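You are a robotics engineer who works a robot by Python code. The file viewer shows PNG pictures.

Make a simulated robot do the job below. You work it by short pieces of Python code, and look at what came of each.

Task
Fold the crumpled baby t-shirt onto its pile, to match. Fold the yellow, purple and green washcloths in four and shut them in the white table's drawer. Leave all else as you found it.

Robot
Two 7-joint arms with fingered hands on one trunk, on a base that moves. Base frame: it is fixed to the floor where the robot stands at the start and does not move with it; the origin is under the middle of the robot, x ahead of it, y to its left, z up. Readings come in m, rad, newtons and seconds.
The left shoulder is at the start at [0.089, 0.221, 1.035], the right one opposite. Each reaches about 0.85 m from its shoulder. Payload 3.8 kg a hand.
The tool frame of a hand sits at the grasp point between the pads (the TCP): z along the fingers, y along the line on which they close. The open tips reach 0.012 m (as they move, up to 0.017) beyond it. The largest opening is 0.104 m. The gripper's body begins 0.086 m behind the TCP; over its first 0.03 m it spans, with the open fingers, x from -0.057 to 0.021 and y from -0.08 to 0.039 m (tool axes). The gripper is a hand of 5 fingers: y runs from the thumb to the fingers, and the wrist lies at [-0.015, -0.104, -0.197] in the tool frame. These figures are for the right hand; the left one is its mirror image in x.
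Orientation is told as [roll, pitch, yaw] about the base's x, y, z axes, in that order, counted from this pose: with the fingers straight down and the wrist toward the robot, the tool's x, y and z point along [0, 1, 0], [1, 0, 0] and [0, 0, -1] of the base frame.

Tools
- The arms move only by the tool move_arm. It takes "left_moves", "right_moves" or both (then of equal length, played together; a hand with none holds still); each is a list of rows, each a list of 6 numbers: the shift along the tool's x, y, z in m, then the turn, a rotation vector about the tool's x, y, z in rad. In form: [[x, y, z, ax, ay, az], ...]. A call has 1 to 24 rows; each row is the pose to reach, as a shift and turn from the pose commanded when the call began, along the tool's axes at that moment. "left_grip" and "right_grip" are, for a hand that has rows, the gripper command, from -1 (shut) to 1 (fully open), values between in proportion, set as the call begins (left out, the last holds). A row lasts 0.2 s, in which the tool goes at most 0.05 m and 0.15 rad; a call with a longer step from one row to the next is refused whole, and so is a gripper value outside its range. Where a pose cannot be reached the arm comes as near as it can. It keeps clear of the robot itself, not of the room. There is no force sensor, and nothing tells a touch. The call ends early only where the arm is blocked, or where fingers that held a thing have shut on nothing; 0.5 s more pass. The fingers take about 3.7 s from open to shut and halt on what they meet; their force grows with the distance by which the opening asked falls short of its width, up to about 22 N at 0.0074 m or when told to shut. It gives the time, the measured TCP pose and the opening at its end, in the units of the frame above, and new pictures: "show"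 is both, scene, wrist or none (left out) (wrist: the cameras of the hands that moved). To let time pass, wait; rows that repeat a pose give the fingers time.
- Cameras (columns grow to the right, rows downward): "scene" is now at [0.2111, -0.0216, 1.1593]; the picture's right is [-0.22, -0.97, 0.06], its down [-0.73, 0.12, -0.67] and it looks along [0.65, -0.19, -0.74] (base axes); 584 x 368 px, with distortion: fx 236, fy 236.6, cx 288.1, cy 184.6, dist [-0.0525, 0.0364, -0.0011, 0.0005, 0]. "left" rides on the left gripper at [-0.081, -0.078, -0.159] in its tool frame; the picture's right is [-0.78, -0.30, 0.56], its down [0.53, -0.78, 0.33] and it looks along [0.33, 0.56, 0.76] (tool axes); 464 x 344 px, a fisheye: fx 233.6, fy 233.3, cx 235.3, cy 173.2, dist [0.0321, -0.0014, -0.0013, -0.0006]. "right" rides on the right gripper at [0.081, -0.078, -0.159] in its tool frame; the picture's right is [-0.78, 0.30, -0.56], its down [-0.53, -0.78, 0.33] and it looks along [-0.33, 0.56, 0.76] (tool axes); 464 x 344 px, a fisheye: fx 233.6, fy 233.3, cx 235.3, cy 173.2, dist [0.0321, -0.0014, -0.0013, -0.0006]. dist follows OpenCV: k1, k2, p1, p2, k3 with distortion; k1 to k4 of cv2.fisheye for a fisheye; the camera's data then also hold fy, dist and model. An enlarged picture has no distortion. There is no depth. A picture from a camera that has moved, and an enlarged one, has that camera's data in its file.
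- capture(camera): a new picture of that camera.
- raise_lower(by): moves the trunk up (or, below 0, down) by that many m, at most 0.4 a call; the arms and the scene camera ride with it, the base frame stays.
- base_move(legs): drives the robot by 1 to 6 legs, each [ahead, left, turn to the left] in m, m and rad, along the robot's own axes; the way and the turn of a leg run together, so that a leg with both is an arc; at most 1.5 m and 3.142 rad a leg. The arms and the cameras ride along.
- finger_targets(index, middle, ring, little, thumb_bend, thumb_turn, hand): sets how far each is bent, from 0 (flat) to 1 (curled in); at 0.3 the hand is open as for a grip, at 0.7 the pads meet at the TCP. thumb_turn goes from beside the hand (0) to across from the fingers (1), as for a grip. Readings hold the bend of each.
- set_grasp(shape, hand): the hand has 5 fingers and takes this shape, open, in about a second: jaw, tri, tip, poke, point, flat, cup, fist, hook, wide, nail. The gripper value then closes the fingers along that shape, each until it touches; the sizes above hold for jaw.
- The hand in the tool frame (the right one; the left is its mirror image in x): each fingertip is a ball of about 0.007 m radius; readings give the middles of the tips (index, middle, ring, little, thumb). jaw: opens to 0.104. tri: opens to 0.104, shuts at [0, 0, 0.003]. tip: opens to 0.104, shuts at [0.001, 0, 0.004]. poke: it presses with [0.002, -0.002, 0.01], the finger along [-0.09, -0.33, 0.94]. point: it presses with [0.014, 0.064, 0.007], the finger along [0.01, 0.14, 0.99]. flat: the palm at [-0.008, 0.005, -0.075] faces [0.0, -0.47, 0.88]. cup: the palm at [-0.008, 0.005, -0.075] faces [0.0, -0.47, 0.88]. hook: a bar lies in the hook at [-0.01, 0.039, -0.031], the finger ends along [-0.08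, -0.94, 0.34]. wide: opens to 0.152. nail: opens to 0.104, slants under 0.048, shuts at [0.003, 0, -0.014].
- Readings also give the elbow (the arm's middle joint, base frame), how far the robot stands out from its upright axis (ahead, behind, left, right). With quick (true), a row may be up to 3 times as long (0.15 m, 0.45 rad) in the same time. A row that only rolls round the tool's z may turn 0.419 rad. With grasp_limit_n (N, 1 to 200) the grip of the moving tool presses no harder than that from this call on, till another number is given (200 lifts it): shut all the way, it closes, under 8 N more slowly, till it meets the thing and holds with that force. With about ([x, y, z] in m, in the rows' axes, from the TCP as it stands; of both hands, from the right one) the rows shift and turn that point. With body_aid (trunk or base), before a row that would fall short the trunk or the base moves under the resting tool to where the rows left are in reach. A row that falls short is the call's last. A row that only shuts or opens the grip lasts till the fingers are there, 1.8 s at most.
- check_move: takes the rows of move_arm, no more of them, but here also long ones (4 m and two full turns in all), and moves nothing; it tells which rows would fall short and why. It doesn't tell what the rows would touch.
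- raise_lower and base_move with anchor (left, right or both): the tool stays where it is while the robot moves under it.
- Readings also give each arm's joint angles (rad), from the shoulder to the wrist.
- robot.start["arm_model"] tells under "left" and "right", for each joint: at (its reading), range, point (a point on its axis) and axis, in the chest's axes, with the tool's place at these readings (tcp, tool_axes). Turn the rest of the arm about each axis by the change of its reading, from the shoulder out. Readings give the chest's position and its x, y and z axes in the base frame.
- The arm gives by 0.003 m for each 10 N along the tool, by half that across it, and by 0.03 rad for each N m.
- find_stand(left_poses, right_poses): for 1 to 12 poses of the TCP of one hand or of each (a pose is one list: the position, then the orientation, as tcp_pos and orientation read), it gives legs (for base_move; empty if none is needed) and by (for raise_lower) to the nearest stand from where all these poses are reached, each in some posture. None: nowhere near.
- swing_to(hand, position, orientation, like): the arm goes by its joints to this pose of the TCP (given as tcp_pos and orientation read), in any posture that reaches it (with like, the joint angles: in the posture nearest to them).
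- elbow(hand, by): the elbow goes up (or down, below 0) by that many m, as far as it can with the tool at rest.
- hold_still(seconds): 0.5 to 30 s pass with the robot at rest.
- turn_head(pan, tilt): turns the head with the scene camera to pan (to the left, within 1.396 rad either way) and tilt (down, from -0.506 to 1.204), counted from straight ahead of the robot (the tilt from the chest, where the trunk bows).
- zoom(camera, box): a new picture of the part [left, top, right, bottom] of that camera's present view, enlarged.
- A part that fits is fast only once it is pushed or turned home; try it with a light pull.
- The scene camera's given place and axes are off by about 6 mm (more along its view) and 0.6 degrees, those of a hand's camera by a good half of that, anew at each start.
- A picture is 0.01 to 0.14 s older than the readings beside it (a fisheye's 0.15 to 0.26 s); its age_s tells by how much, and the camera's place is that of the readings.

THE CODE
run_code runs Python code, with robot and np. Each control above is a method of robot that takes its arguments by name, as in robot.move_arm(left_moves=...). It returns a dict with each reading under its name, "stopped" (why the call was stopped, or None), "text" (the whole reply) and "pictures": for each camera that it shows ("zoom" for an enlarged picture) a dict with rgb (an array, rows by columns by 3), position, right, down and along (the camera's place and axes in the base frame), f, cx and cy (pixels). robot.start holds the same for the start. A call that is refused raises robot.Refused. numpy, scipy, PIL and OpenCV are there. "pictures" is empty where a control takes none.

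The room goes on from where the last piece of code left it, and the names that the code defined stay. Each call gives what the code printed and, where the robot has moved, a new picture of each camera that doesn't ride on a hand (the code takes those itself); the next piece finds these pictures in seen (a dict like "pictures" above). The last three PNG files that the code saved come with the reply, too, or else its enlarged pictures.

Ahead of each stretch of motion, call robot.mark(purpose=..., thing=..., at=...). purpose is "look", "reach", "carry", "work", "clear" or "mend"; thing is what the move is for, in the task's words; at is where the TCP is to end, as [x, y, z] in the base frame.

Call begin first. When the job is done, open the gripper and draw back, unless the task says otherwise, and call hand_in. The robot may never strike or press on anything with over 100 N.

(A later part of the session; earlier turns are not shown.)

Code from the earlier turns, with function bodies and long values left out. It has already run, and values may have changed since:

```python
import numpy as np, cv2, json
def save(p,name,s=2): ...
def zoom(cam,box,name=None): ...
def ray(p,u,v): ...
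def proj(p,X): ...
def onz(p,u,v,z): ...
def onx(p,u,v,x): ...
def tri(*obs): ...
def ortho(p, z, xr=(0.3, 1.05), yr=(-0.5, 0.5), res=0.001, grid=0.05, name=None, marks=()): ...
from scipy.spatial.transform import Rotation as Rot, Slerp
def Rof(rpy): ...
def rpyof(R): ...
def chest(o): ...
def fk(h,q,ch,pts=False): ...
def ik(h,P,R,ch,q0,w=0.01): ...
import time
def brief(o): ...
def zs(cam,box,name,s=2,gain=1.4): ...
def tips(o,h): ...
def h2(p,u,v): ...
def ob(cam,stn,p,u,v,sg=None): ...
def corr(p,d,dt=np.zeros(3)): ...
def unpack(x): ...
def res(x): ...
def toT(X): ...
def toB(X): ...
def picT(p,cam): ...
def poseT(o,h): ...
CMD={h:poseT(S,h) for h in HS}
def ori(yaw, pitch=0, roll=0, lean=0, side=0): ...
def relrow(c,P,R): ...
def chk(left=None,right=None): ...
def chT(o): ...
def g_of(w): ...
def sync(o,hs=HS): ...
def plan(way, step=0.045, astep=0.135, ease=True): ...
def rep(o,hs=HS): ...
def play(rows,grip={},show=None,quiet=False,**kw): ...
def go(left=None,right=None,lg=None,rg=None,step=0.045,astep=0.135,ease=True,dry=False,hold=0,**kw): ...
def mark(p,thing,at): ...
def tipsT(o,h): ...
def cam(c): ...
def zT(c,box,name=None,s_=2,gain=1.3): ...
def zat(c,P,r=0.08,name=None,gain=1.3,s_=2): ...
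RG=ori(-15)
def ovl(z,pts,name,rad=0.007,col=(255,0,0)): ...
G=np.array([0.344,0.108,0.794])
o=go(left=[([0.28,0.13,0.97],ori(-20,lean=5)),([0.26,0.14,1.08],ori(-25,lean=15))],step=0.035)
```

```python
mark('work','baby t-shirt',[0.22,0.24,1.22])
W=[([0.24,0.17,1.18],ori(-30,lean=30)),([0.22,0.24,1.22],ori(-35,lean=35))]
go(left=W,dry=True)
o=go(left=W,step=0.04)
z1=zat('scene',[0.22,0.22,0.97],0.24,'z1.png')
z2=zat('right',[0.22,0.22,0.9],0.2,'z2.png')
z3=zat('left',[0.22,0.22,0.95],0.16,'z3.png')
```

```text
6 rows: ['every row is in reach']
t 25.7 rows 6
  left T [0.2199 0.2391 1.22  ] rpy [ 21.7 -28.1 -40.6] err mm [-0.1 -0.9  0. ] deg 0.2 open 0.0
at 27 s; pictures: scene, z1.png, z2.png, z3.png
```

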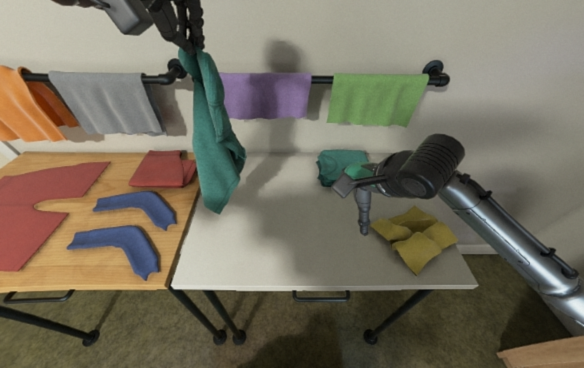

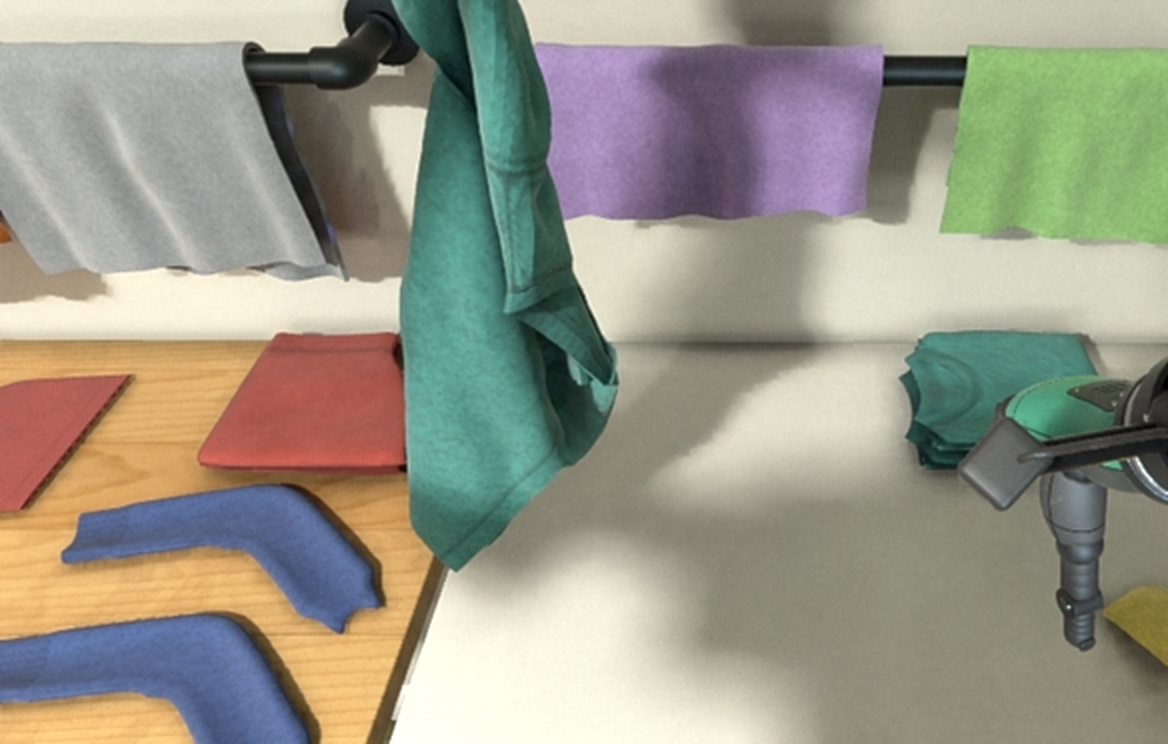

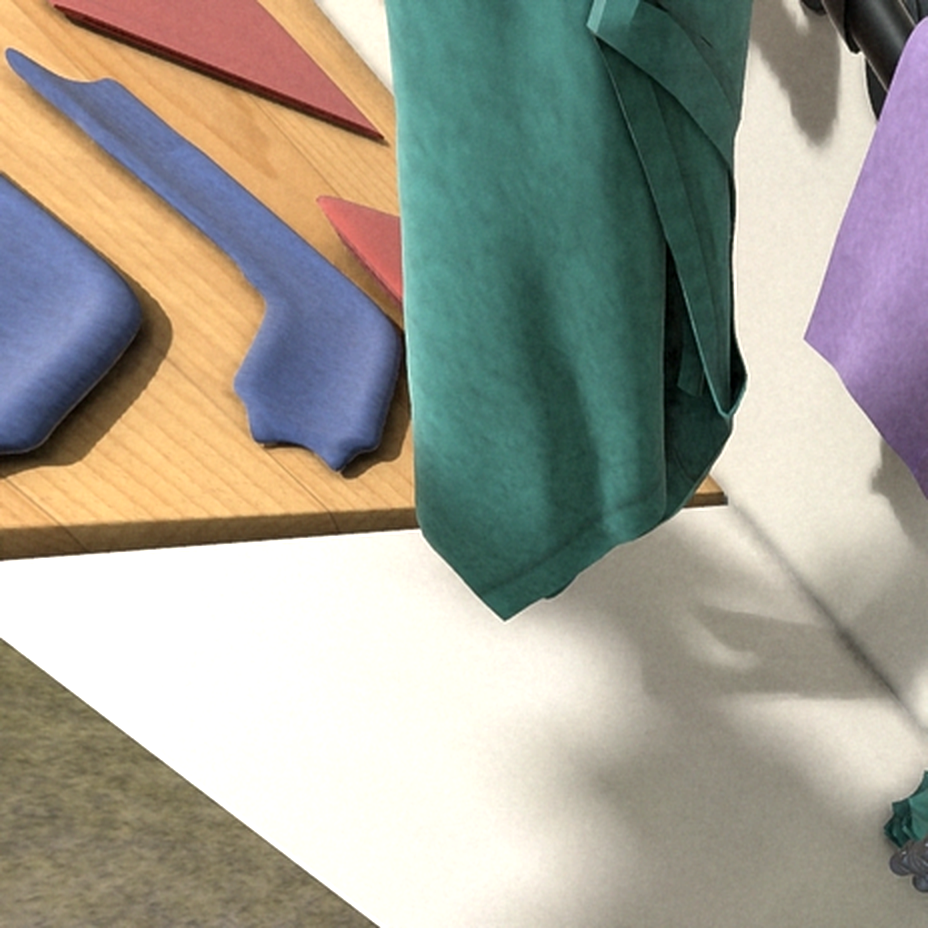

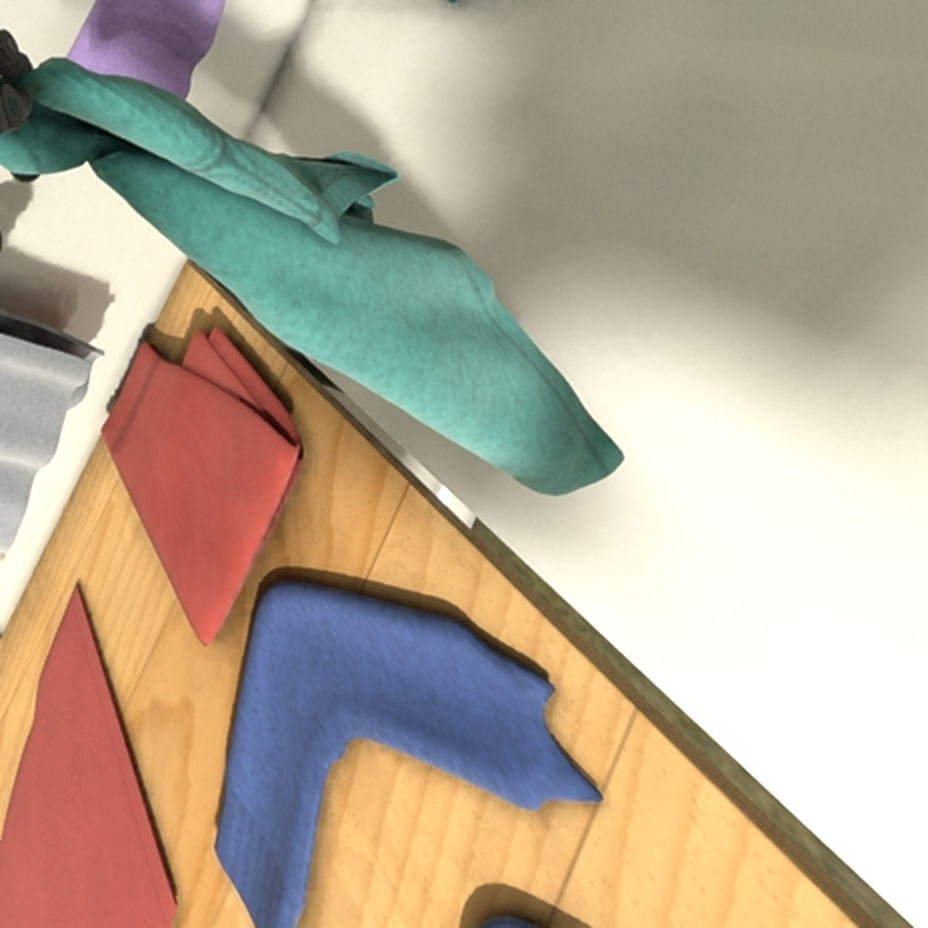

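```python
z1=zat('scene',[0.24,0.22,0.95],0.13,'z1.png',gain=1.6)
z2=zat('right',[0.24,0.22,0.96],0.16,'z2.png',gain=1.6)
z3=zat('left',[0.23,0.22,1.0],0.07,'z3.png',gain=1.4)
```

```text
at 29 s; pictures: z1.png, z2.png, z3.png
```

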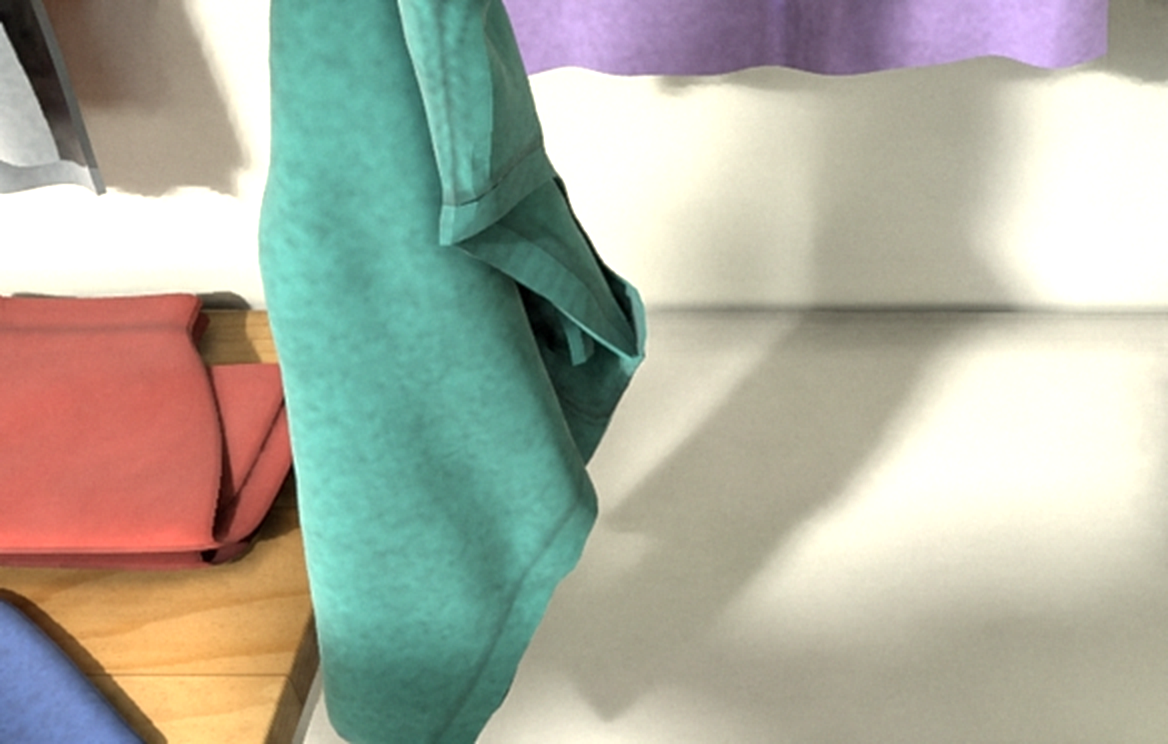

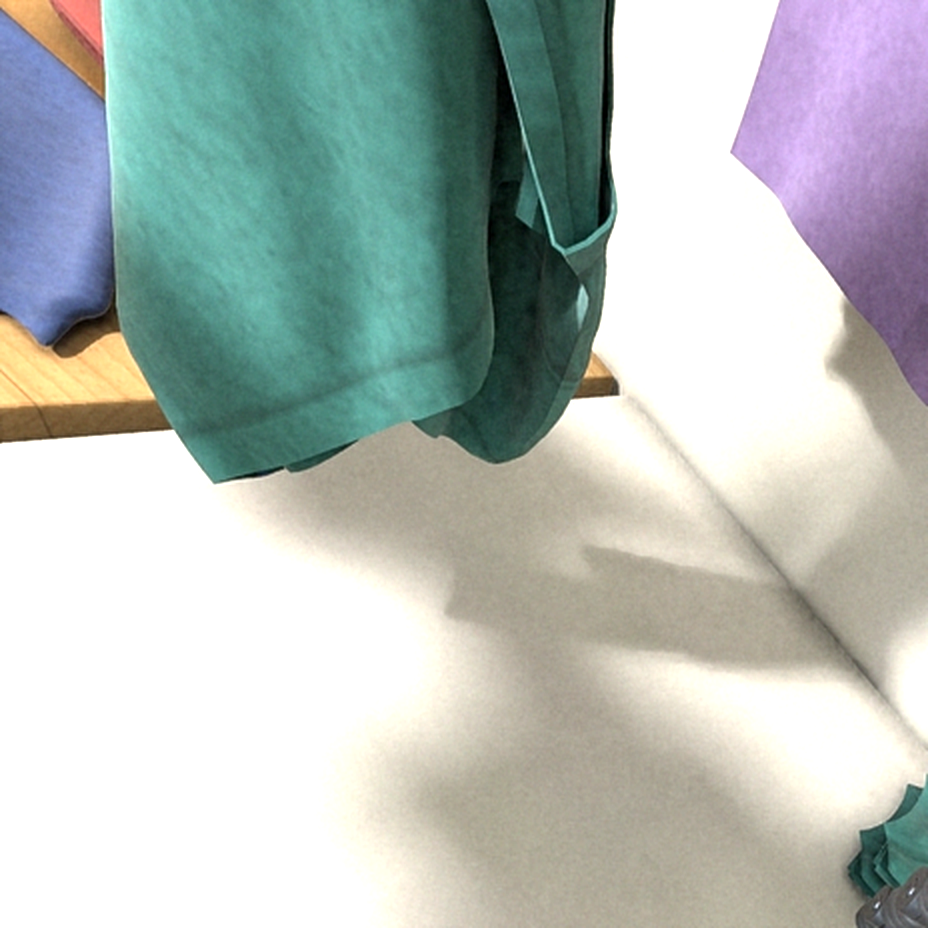

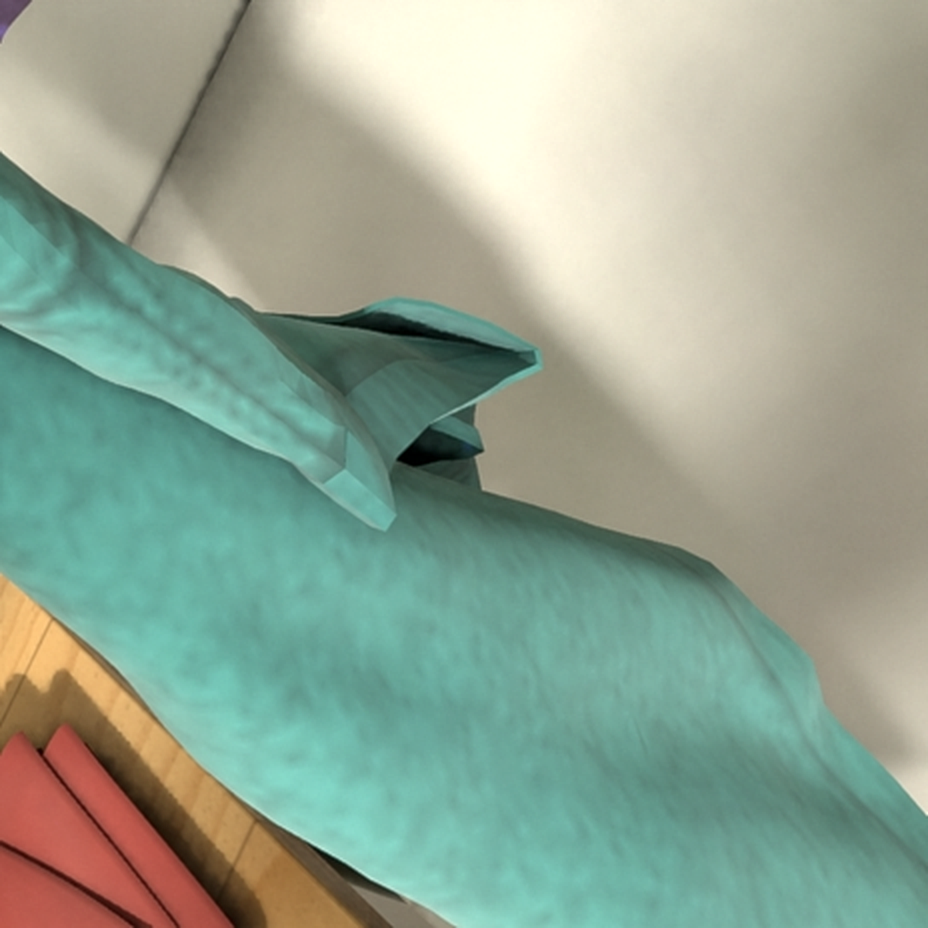

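```python
print('tip2',tri((z1,637,357),(z2,563,250),(z3,540,362)))
print('tip1',tri((z1,443,243),(z3,385,528)))
print('A?',tri((z1,577,363),(z2,530,226),(z3,482,450)))
print('hem mid',tri((z1,596,512),(z2,490,375),(z3,718,572)))
print('shoulder seam',tri((z1,597,425),(z2,570,385)))
for u_ in [0.24,0.26,0.28,0.30]:
    print(u_,onx(z2,500,462,u_),onx(z2,418,425,u_), proj(z1,onx(z2,500,462,u_)))
print(cam('right')['position'])
zB=zat('scene',[0.2,0.22,0.83],0.1,'z1.png',gain=1.6)
```

```text
tip2 (array([0.2119, 0.1971, 0.985 ]), array([0.0013, 0.0022, 0.0022]))
tip1 (array([0.185 , 0.2391, 1.0473]), array([0.001, 0.001]))
A? (array([0.2206, 0.2189, 0.9756]), array([0.0013, 0.0032, 0.0027]))
hem mid (array([0.2031, 0.217 , 0.93  ]), array([0.0053, 0.009 , 0.0046]))
shoulder seam (array([0.2572, 0.225 , 0.9194]), array([0.0043, 0.0043]))
0.24 [0.24   0.2343 0.8808] [0.24   0.2801 0.8577] [[583.9593 520.9672]]
0.26 [0.26   0.253  0.8616] [0.26   0.3027 0.8364] [[552.2541 519.1052]]
0.28 [0.28   0.2717 0.8424] [0.28   0.3253 0.8152] [[523.0921 517.3926]]
0.3 [0.3    0.2904 0.8232] [0.3   0.348 0.794] [[496.179 515.812]]
[0.0065 0.0159 1.1053]
at 29 s; pictures: z1.png
```

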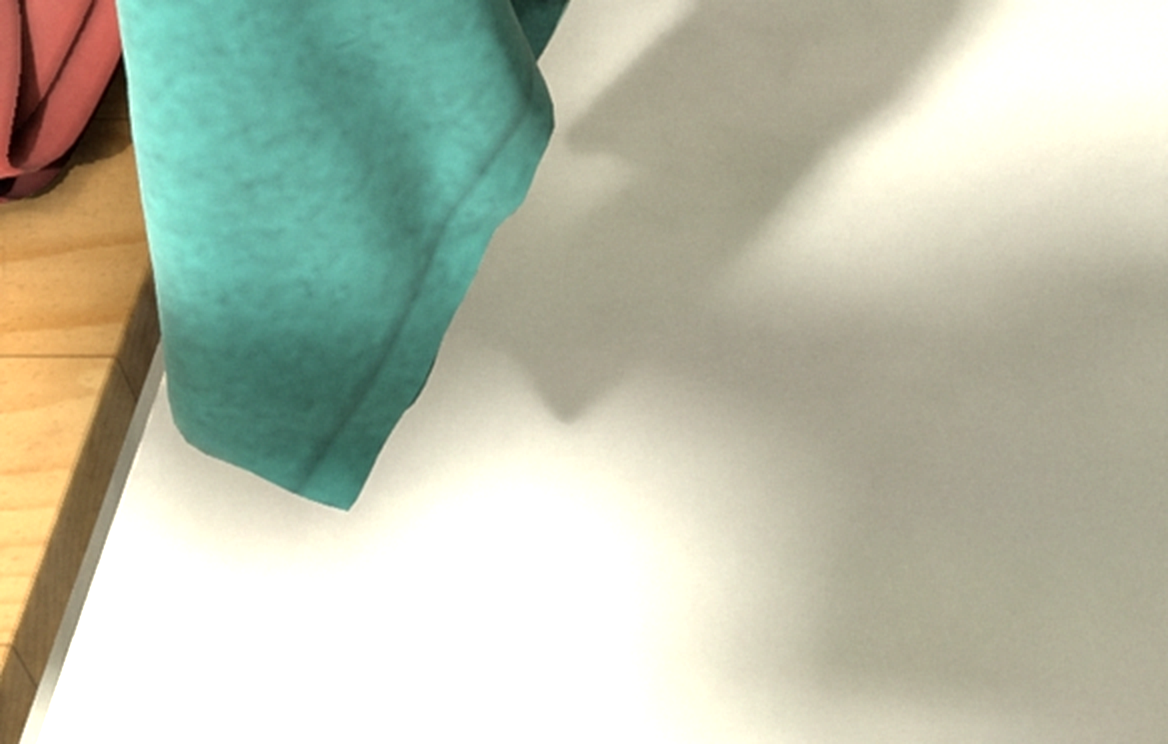

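```python
def rz(a): return Rot.from_euler('z',a,degrees=True).as_matrix()
RL=CMD['left'][1].copy()
WL=[([0.15,0.20,1.23],rz(-95)@RL)]; WR=[([0.15,0.0,0.92],ori(5,side=45))]
go(left=WL,right=WR,dry=True)
```

```text
14 rows: ['every row is in reach']
at 29 s; pictures: scene
```

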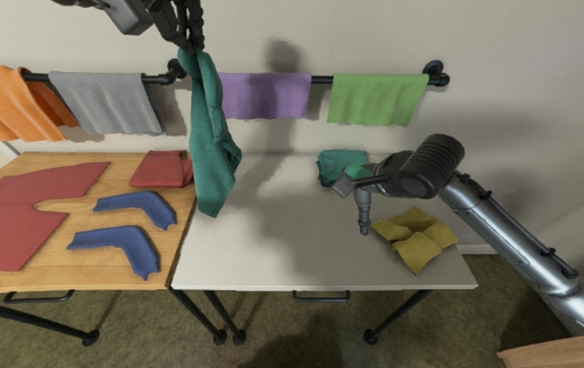

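```python
mark('reach','baby t-shirt',[0.15,0.0,0.92])
o=go(left=WL,right=WR,rg=0.06)
time.sleep(2)
z1=zat('scene',[0.16,0.18,0.92],0.15,'z1.png',gain=1.5)
z2=zat('right',[0.16,0.18,0.9],0.14,'z2.png',gain=1.5)
z3=zat('left',[0.16,0.18,0.92],0.13,'z3.png',gain=1.4)
```

```text
t 32.8 rows 14
  left T [0.1501 0.1997 1.2297] rpy [  21.8  -27.9 -135.5] err mm [ 0.1 -0.3 -0.3] deg 0.2 open 0.0
  right T [0.1497 0.0004 0.9201] rpy [44.7 -3.5  3.5] err mm [-0.3  0.4  0.1] deg 0.2 open 0.061
at 34 s; pictures: scene, z1.png, z2.png, z3.png
```

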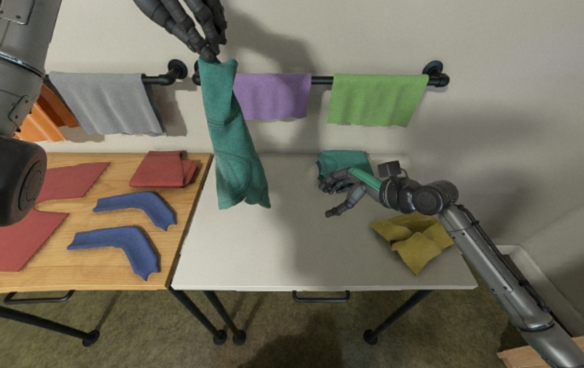

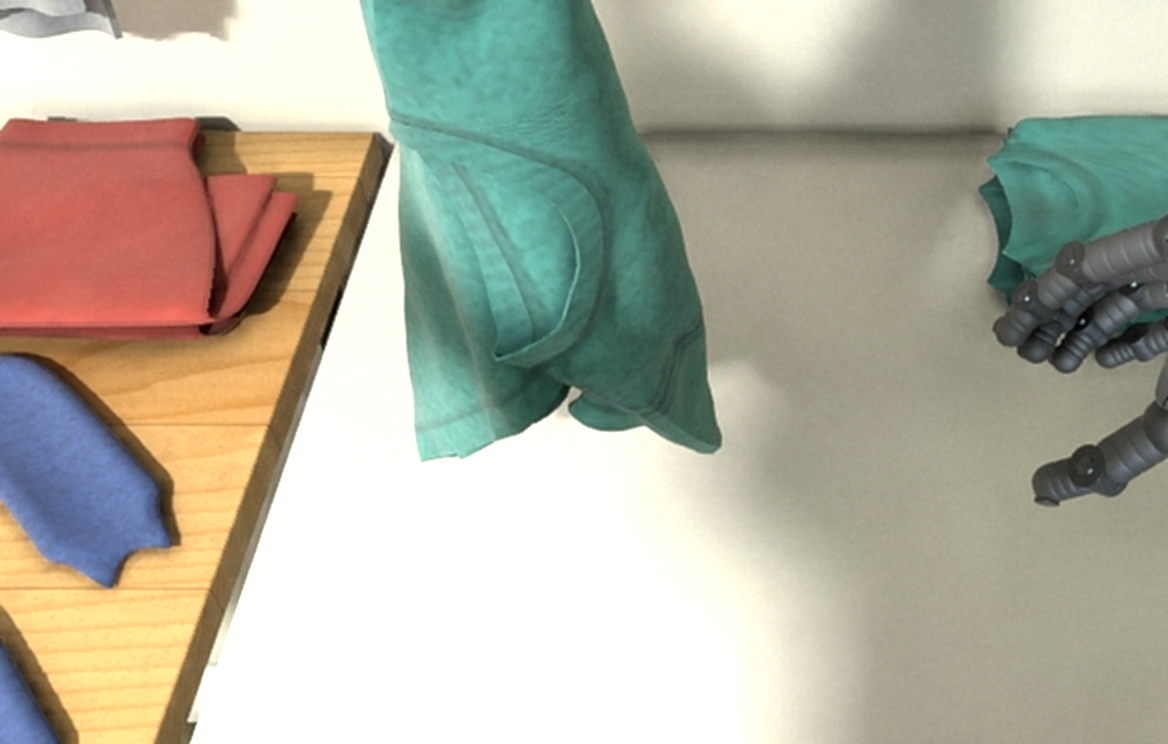

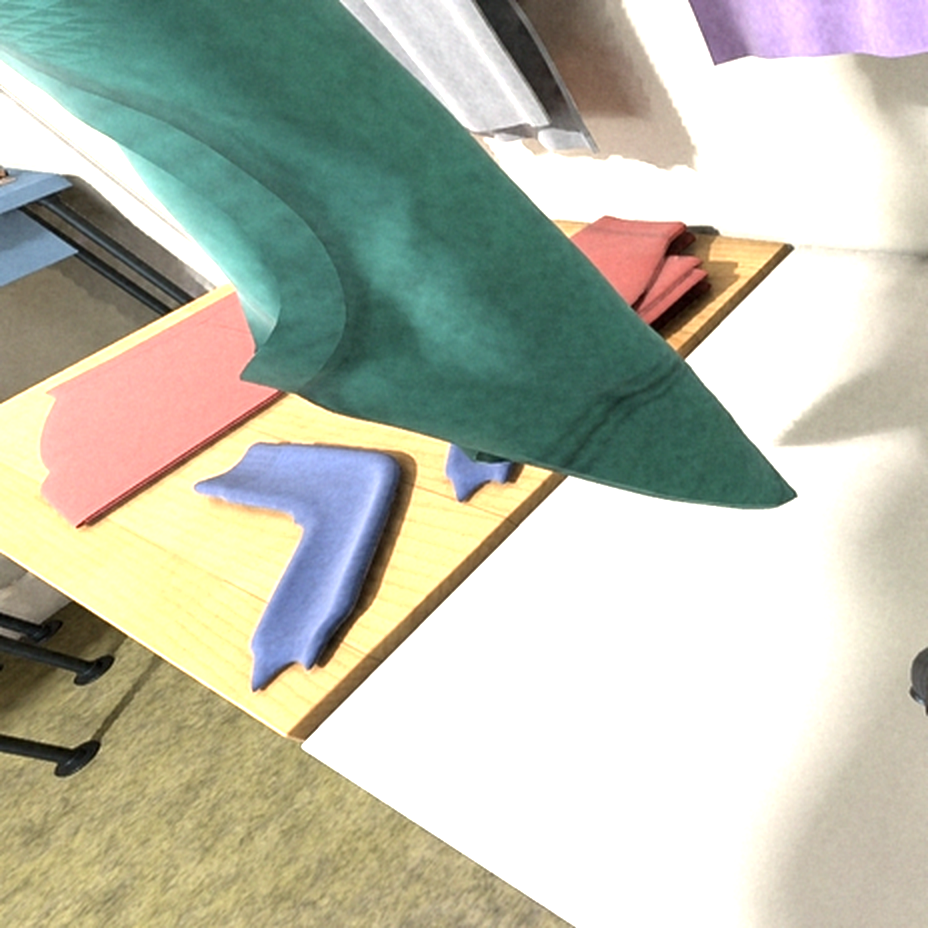

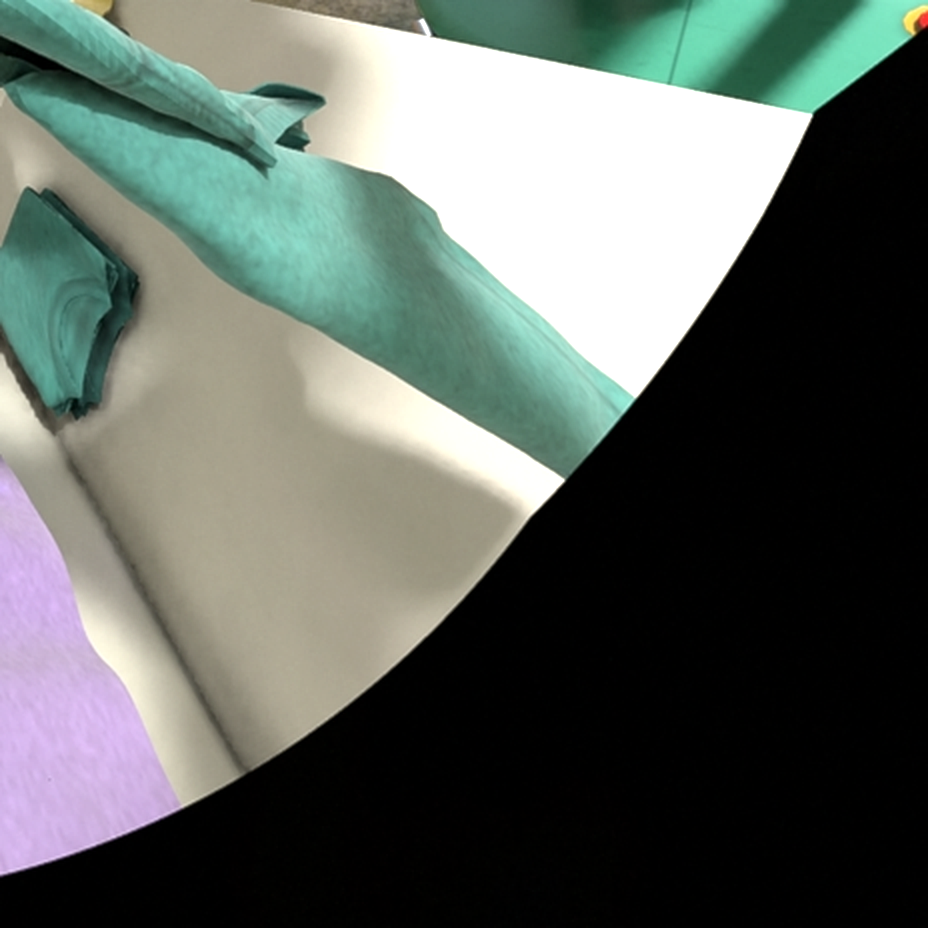

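```python
print('cuff top',tri((z1,719,447),(z2,795,495)))
print('tip2',tri((z1,495,358),(z2,241,378)))
print('shoulder',tri((z1,645,417),(z2,565,472)))
print('cuff low?',tri((z1,600,429),(z2,480,461)))
print('seam right',tri((z1,700,322),(z2,680,362)))
z1=zat('scene',[0.17,0.16,0.88],0.08,'z1.png',gain=1.7)
z2=zat('right',[0.17,0.16,0.88],0.08,'z2.png',gain=1.9)
```

```text
cuff top (array([0.1899, 0.1356, 0.8413]), array([0.0042, 0.0042]))
tip2 (array([0.1029, 0.1982, 0.9944]), array([0.0014, 0.0014]))
shoulder (array([0.1299, 0.1559, 0.9315]), array([0.0018, 0.0018]))
cuff low? (array([0.1166, 0.1707, 0.9447]), array([0.0045, 0.0045]))
seam right (array([0.1784, 0.137 , 0.9403]), array([0.0063, 0.0063]))
at 34 s; pictures: z1.png, z2.png
```

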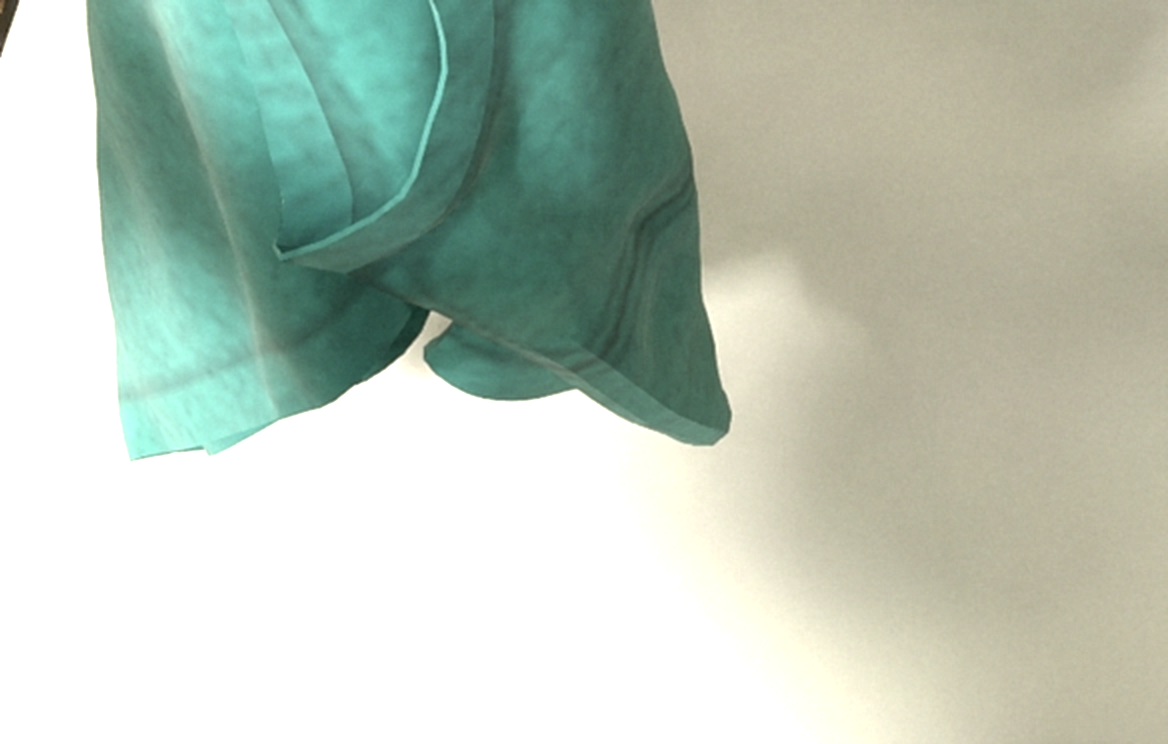

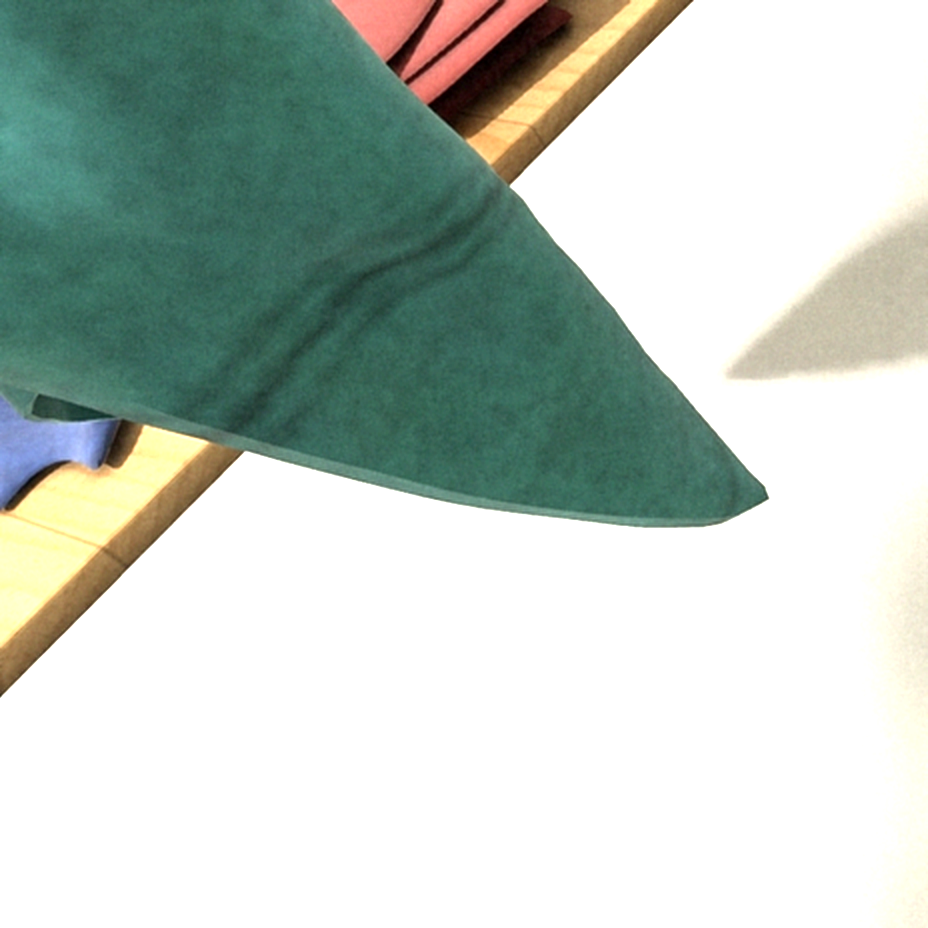

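```python
print('cuff top',tri((z1,728,432),(z2,767,496)))
GR=np.array([0.186,0.150,0.857]); RR=ori(0,side=45)
mark('reach','baby t-shirt',GR)
o=go(right=[([0.184,0.10,0.865],RR),(GR,RR)],step=0.03)
z1=zat('scene',GR,0.07,'z1.png',gain=1.7)
z2=zat('right',GR,0.07,'z2.png',gain=1.9)
```

```text
cuff top (array([0.1903, 0.1348, 0.8404]), array([0.0042, 0.0042]))
t 35.4 rows 7
  right T [0.1862 0.1498 0.8571] rpy [45.2  0.  -0. ] err mm [ 0.2 -0.2  0.1] deg 0.2 open 0.061
at 35 s; pictures: scene, z1.png, z2.png
```

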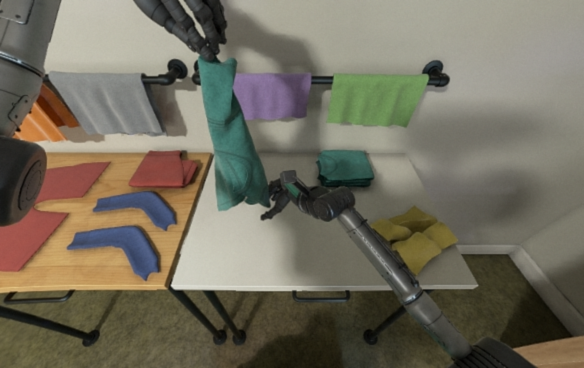

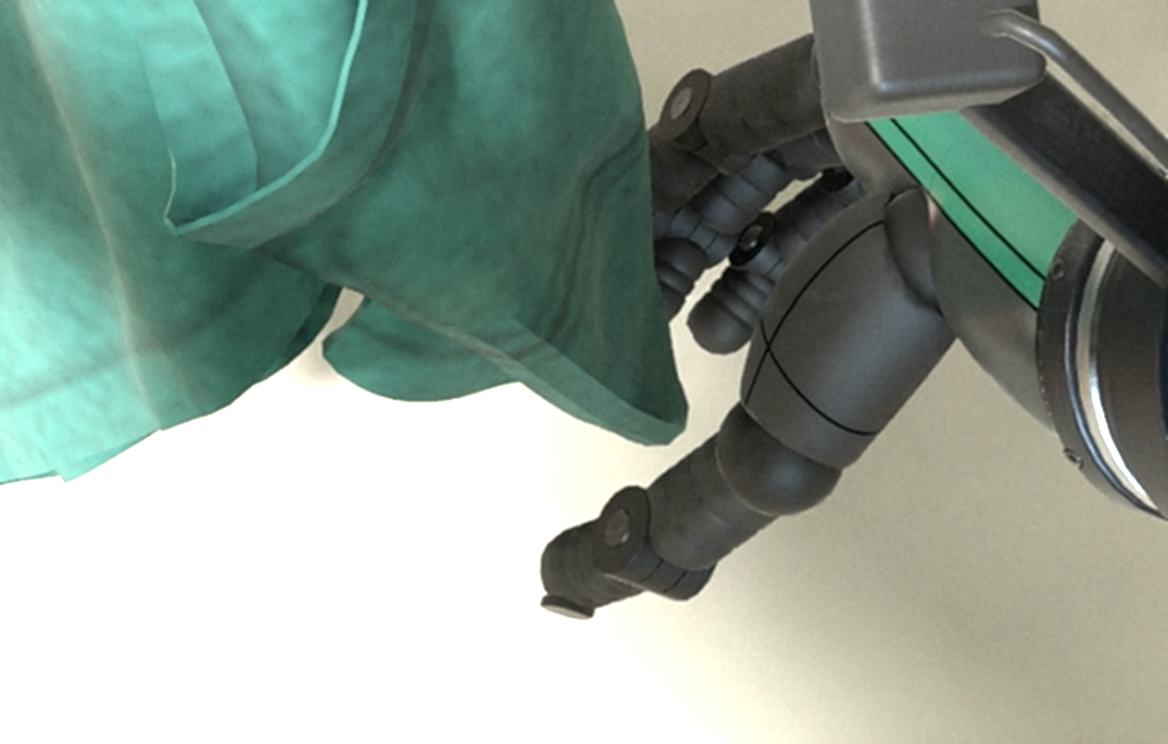

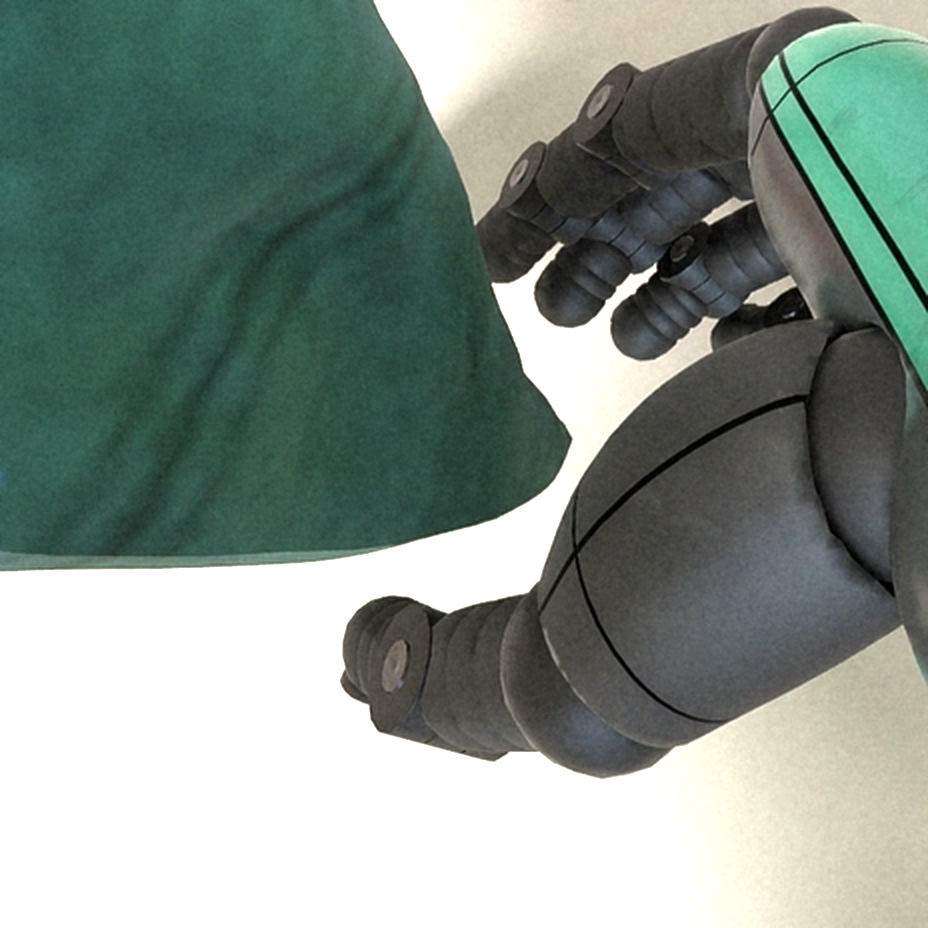

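```python
c=tri((z1,685,430),(z2,571,438)); print(c); print(tipsT(o,'right'))
GR=GR+np.array([0,0.003,0.003])
o=go(right=[(GR,RR)],rg=0.0,hold=8)
print(o['right_fingertips'],o['right_bend'])
z1=zat('scene',GR,0.07,'z1.png',gain=1.7)
z2=zat('right',GR,0.07,'z2.png',gain=1.9)
```

```text
(array([0.2004, 0.1374, 0.8256]), array([0.003, 0.003]))
[[0.2238 0.1567 0.8584]
 [0.2237 0.1452 0.8464]
 [0.2243 0.1311 0.8383]
 [0.2263 0.1123 0.8348]
 [0.1483 0.1521 0.8551]]
t 37.7 rows 9
  right T [0.1861 0.1526 0.86  ] rpy [45.2  0.  -0. ] err mm [ 0.1 -0.4 -0. ] deg 0.2 open 0.0
[[0.0063, 0.0029, 0.0041], [-0.0116, 0.0046, 0.0054], [-0.0264, 0.0054, 0.0006], [-0.0422, 0.0093, -0.012], [0.0, -0.011, 0.0031]] [0.7, 0.71, 0.71, 0.7, 0.7, 1.0]
at 38 s; pictures: scene, z1.png, z2.png
```

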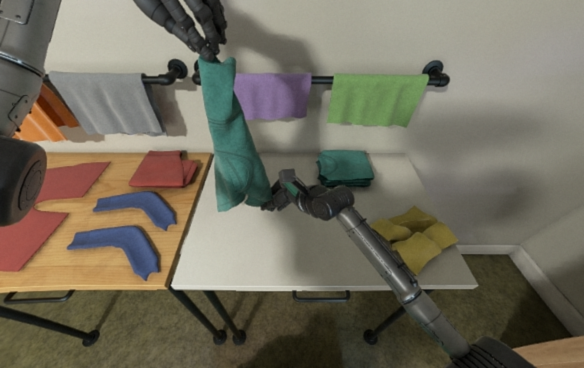

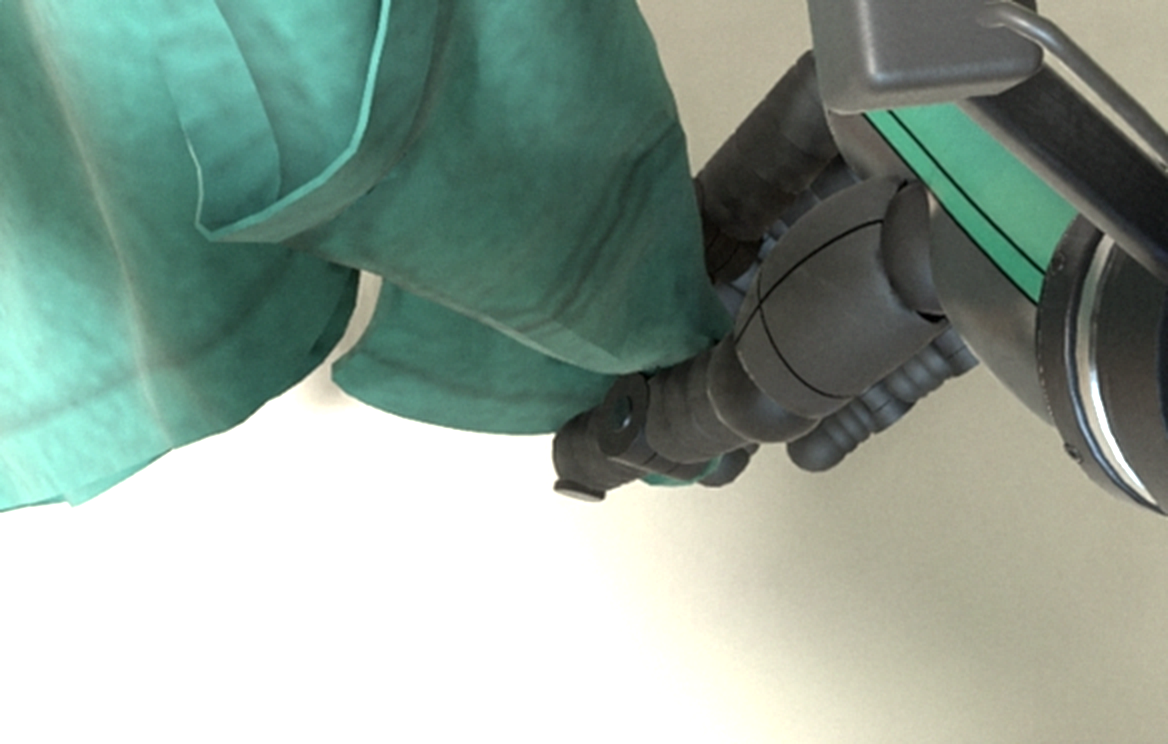

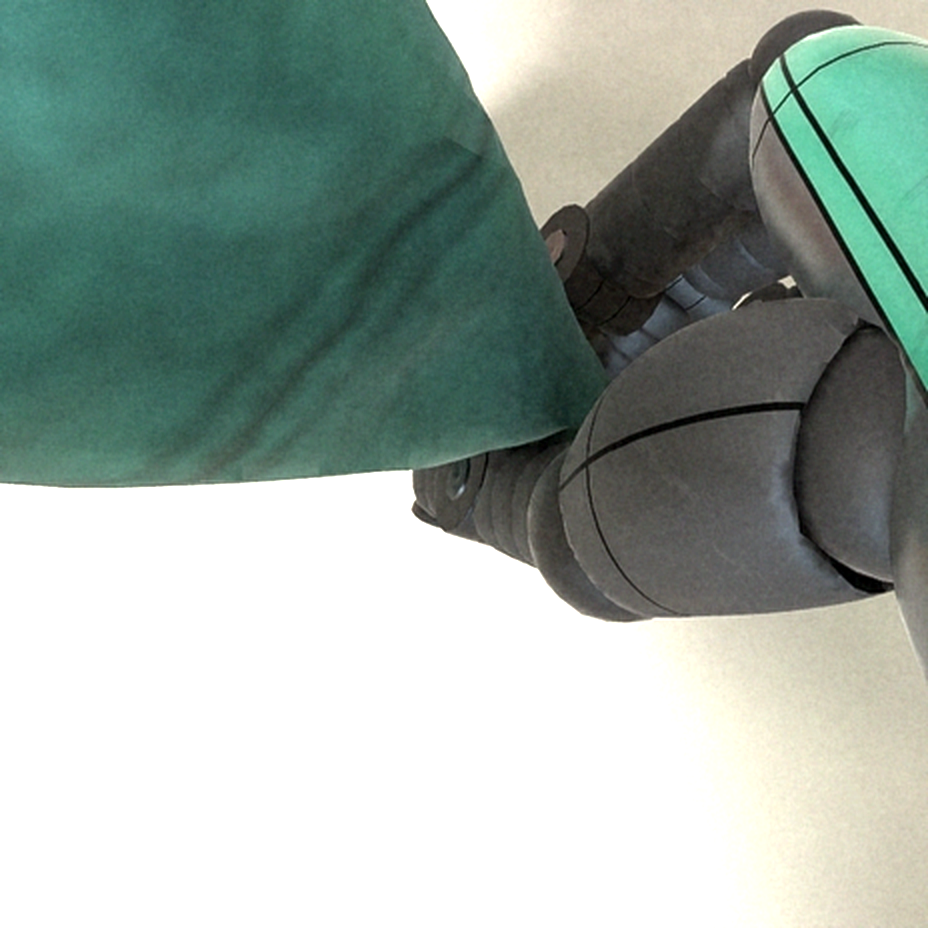

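```python
mark('work','baby t-shirt',[0.13,0.32,1.14])
WL=[([0.15,0.28,1.21],rz(-40)@RL),([0.13,0.32,1.14],ori(-25,lean=25))]
WR=[([0.16,0.04,0.965],ori(5,side=35,lean=10)),([0.13,-0.03,1.14],ori(10,side=20,lean=25))]
rows=go(left=WL,right=WR,dry=True)
print([round(float(np.linalg.norm(a[0]-b[0])),3) for a,b in zip(rows['left'],rows['right'])])
o=go(left=WL,right=WR)
time.sleep(2)
z1=zat('scene',[0.13,0.145,1.0],0.2,'z1.png',gain=1.5)
save(robot.capture(camera='right')['pictures']['right'],'r0.png'); save(robot.capture(camera='left')['pictures']['left'],'l0.png')
```

```text
15 rows: ['every row is in reach']
[0.372, 0.368, 0.363, 0.358, 0.353, 0.349, 0.345, 0.343, 0.34, 0.336, 0.334, 0.334, 0.337, 0.345, 0.35]
t 42.1 rows 15
  left T [0.1299 0.3195 1.1396] rpy [ 11.3 -22.7 -27.4] err mm [-0.1 -0.5 -0.4] deg 0.2 open 0.0
  right T [ 0.1295 -0.0296  1.14  ] rpy [ 17.8 -26.6   1.3] err mm [-0.5  0.4 -0. ] deg 0.4 open 0.0
at 44 s; pictures: scene, z1.png, r0.png, l0.png
```

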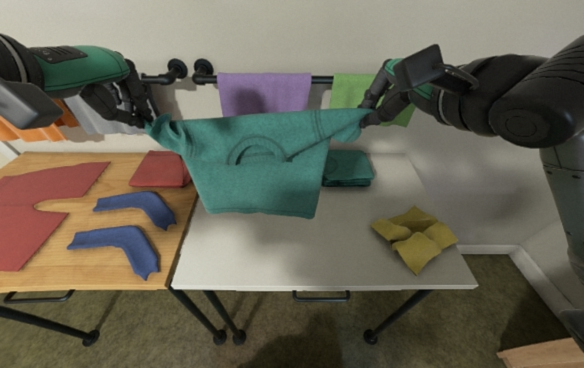

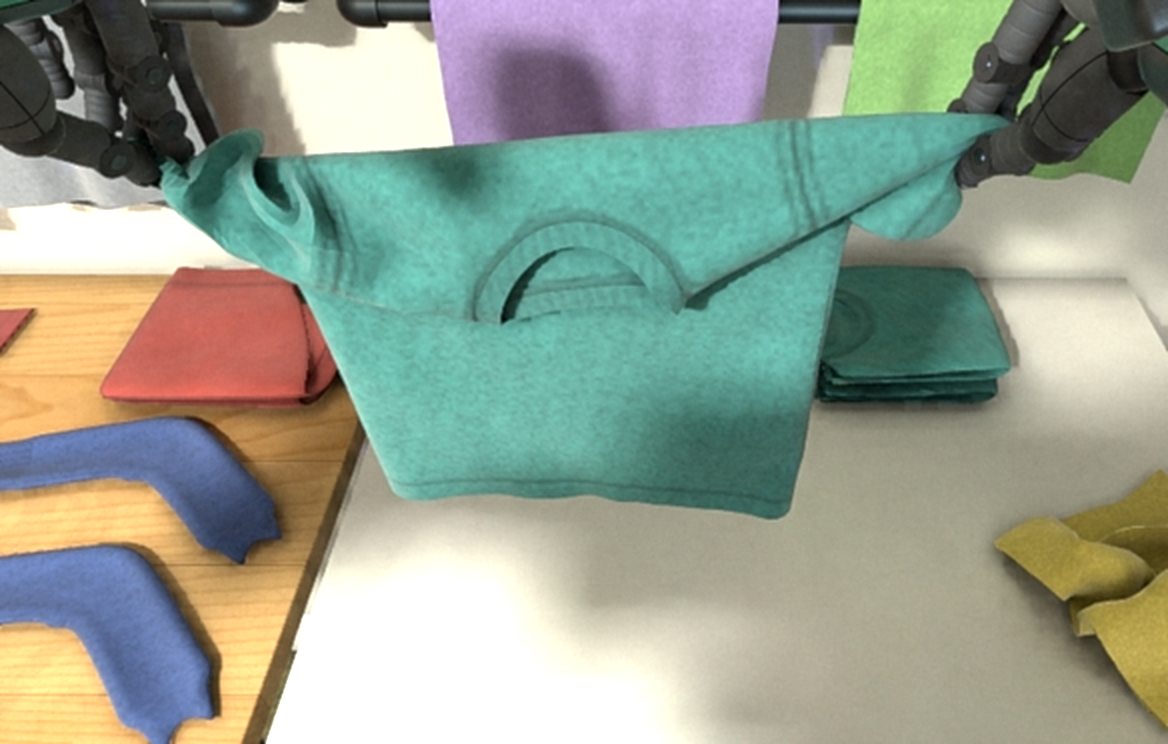

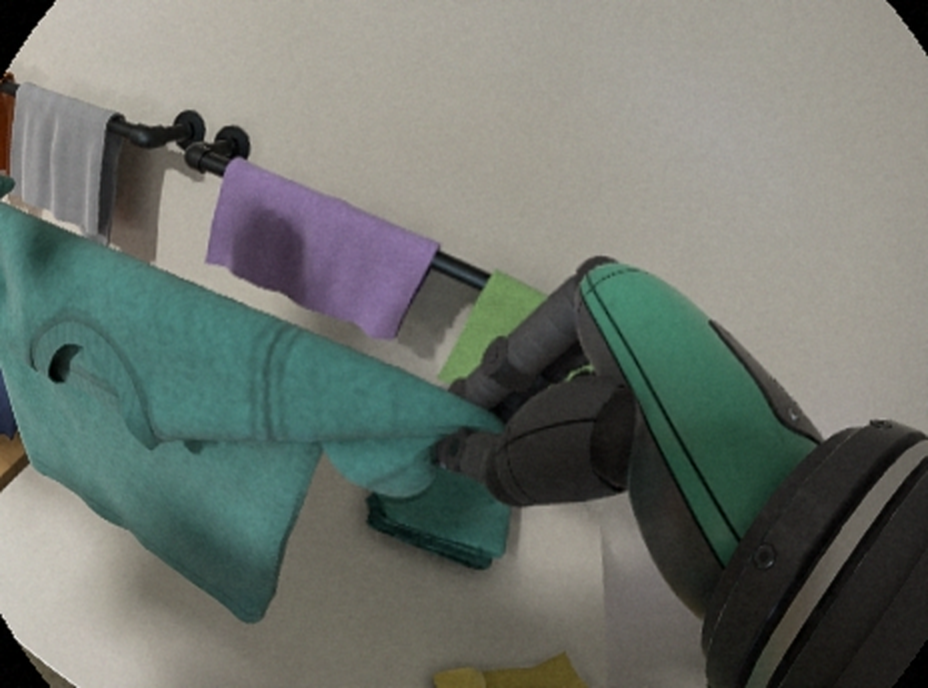

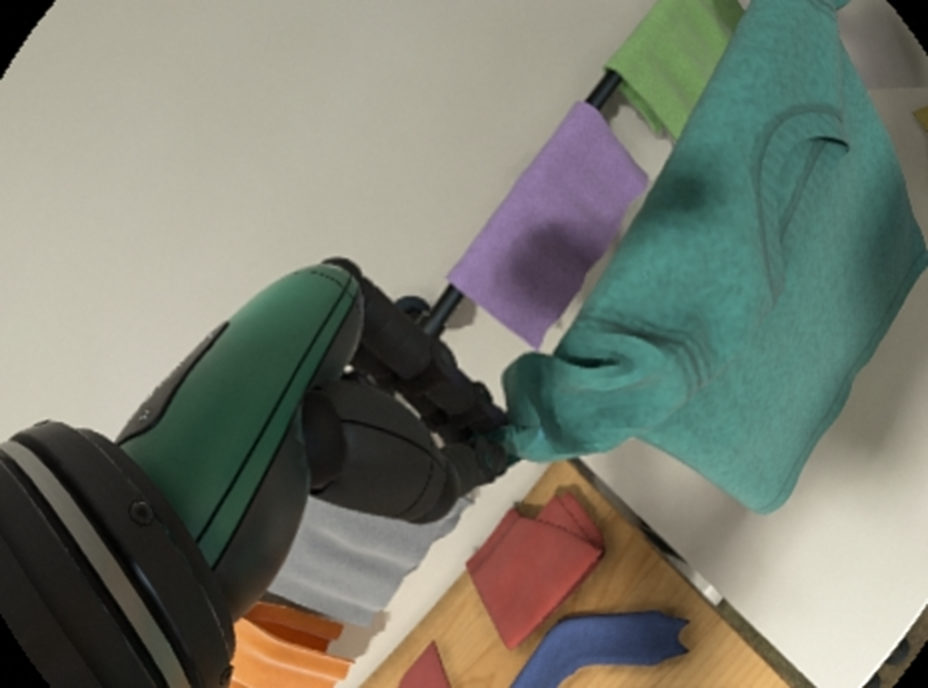

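```python
z1=zat('scene',[0.13,0.27,1.12],0.07,'z1.png',gain=1.4)
z2=zat('left',[0.13,0.27,1.12],0.075,'z2.png',gain=1.5)
pS=cam('scene'); pL=cam('left'); pR=cam('right')
print('hem L',tri((pS,208,212),(pL,768/2,512/2),(pR,38/2,467/2)))
print('hem R',tri((pS,313,218),(pL,927/2,255/2),(pR,255/2,620/2)))
print('armpit R',tri((pS,329,141),(pR,321/2,444/2)))
print('collar tip R',tri((pS,285,161),(pL,848/2,148/2),(pR,153/2,447/2)))
```

```text
hem L (array([0.126 , 0.2725, 0.8927]), array([0.0026, 0.0006, 0.0022]))
hem R (array([0.1072, 0.0335, 0.9014]), array([0.0018, 0.0015, 0.0031]))
armpit R (array([0.1241, 0.0211, 1.099 ]), array([0.0028, 0.0028]))
collar tip R (array([0.0995, 0.0963, 1.0708]), array([0.0029, 0.0025, 0.0018]))
at 44 s; pictures: z1.png, z2.png
```

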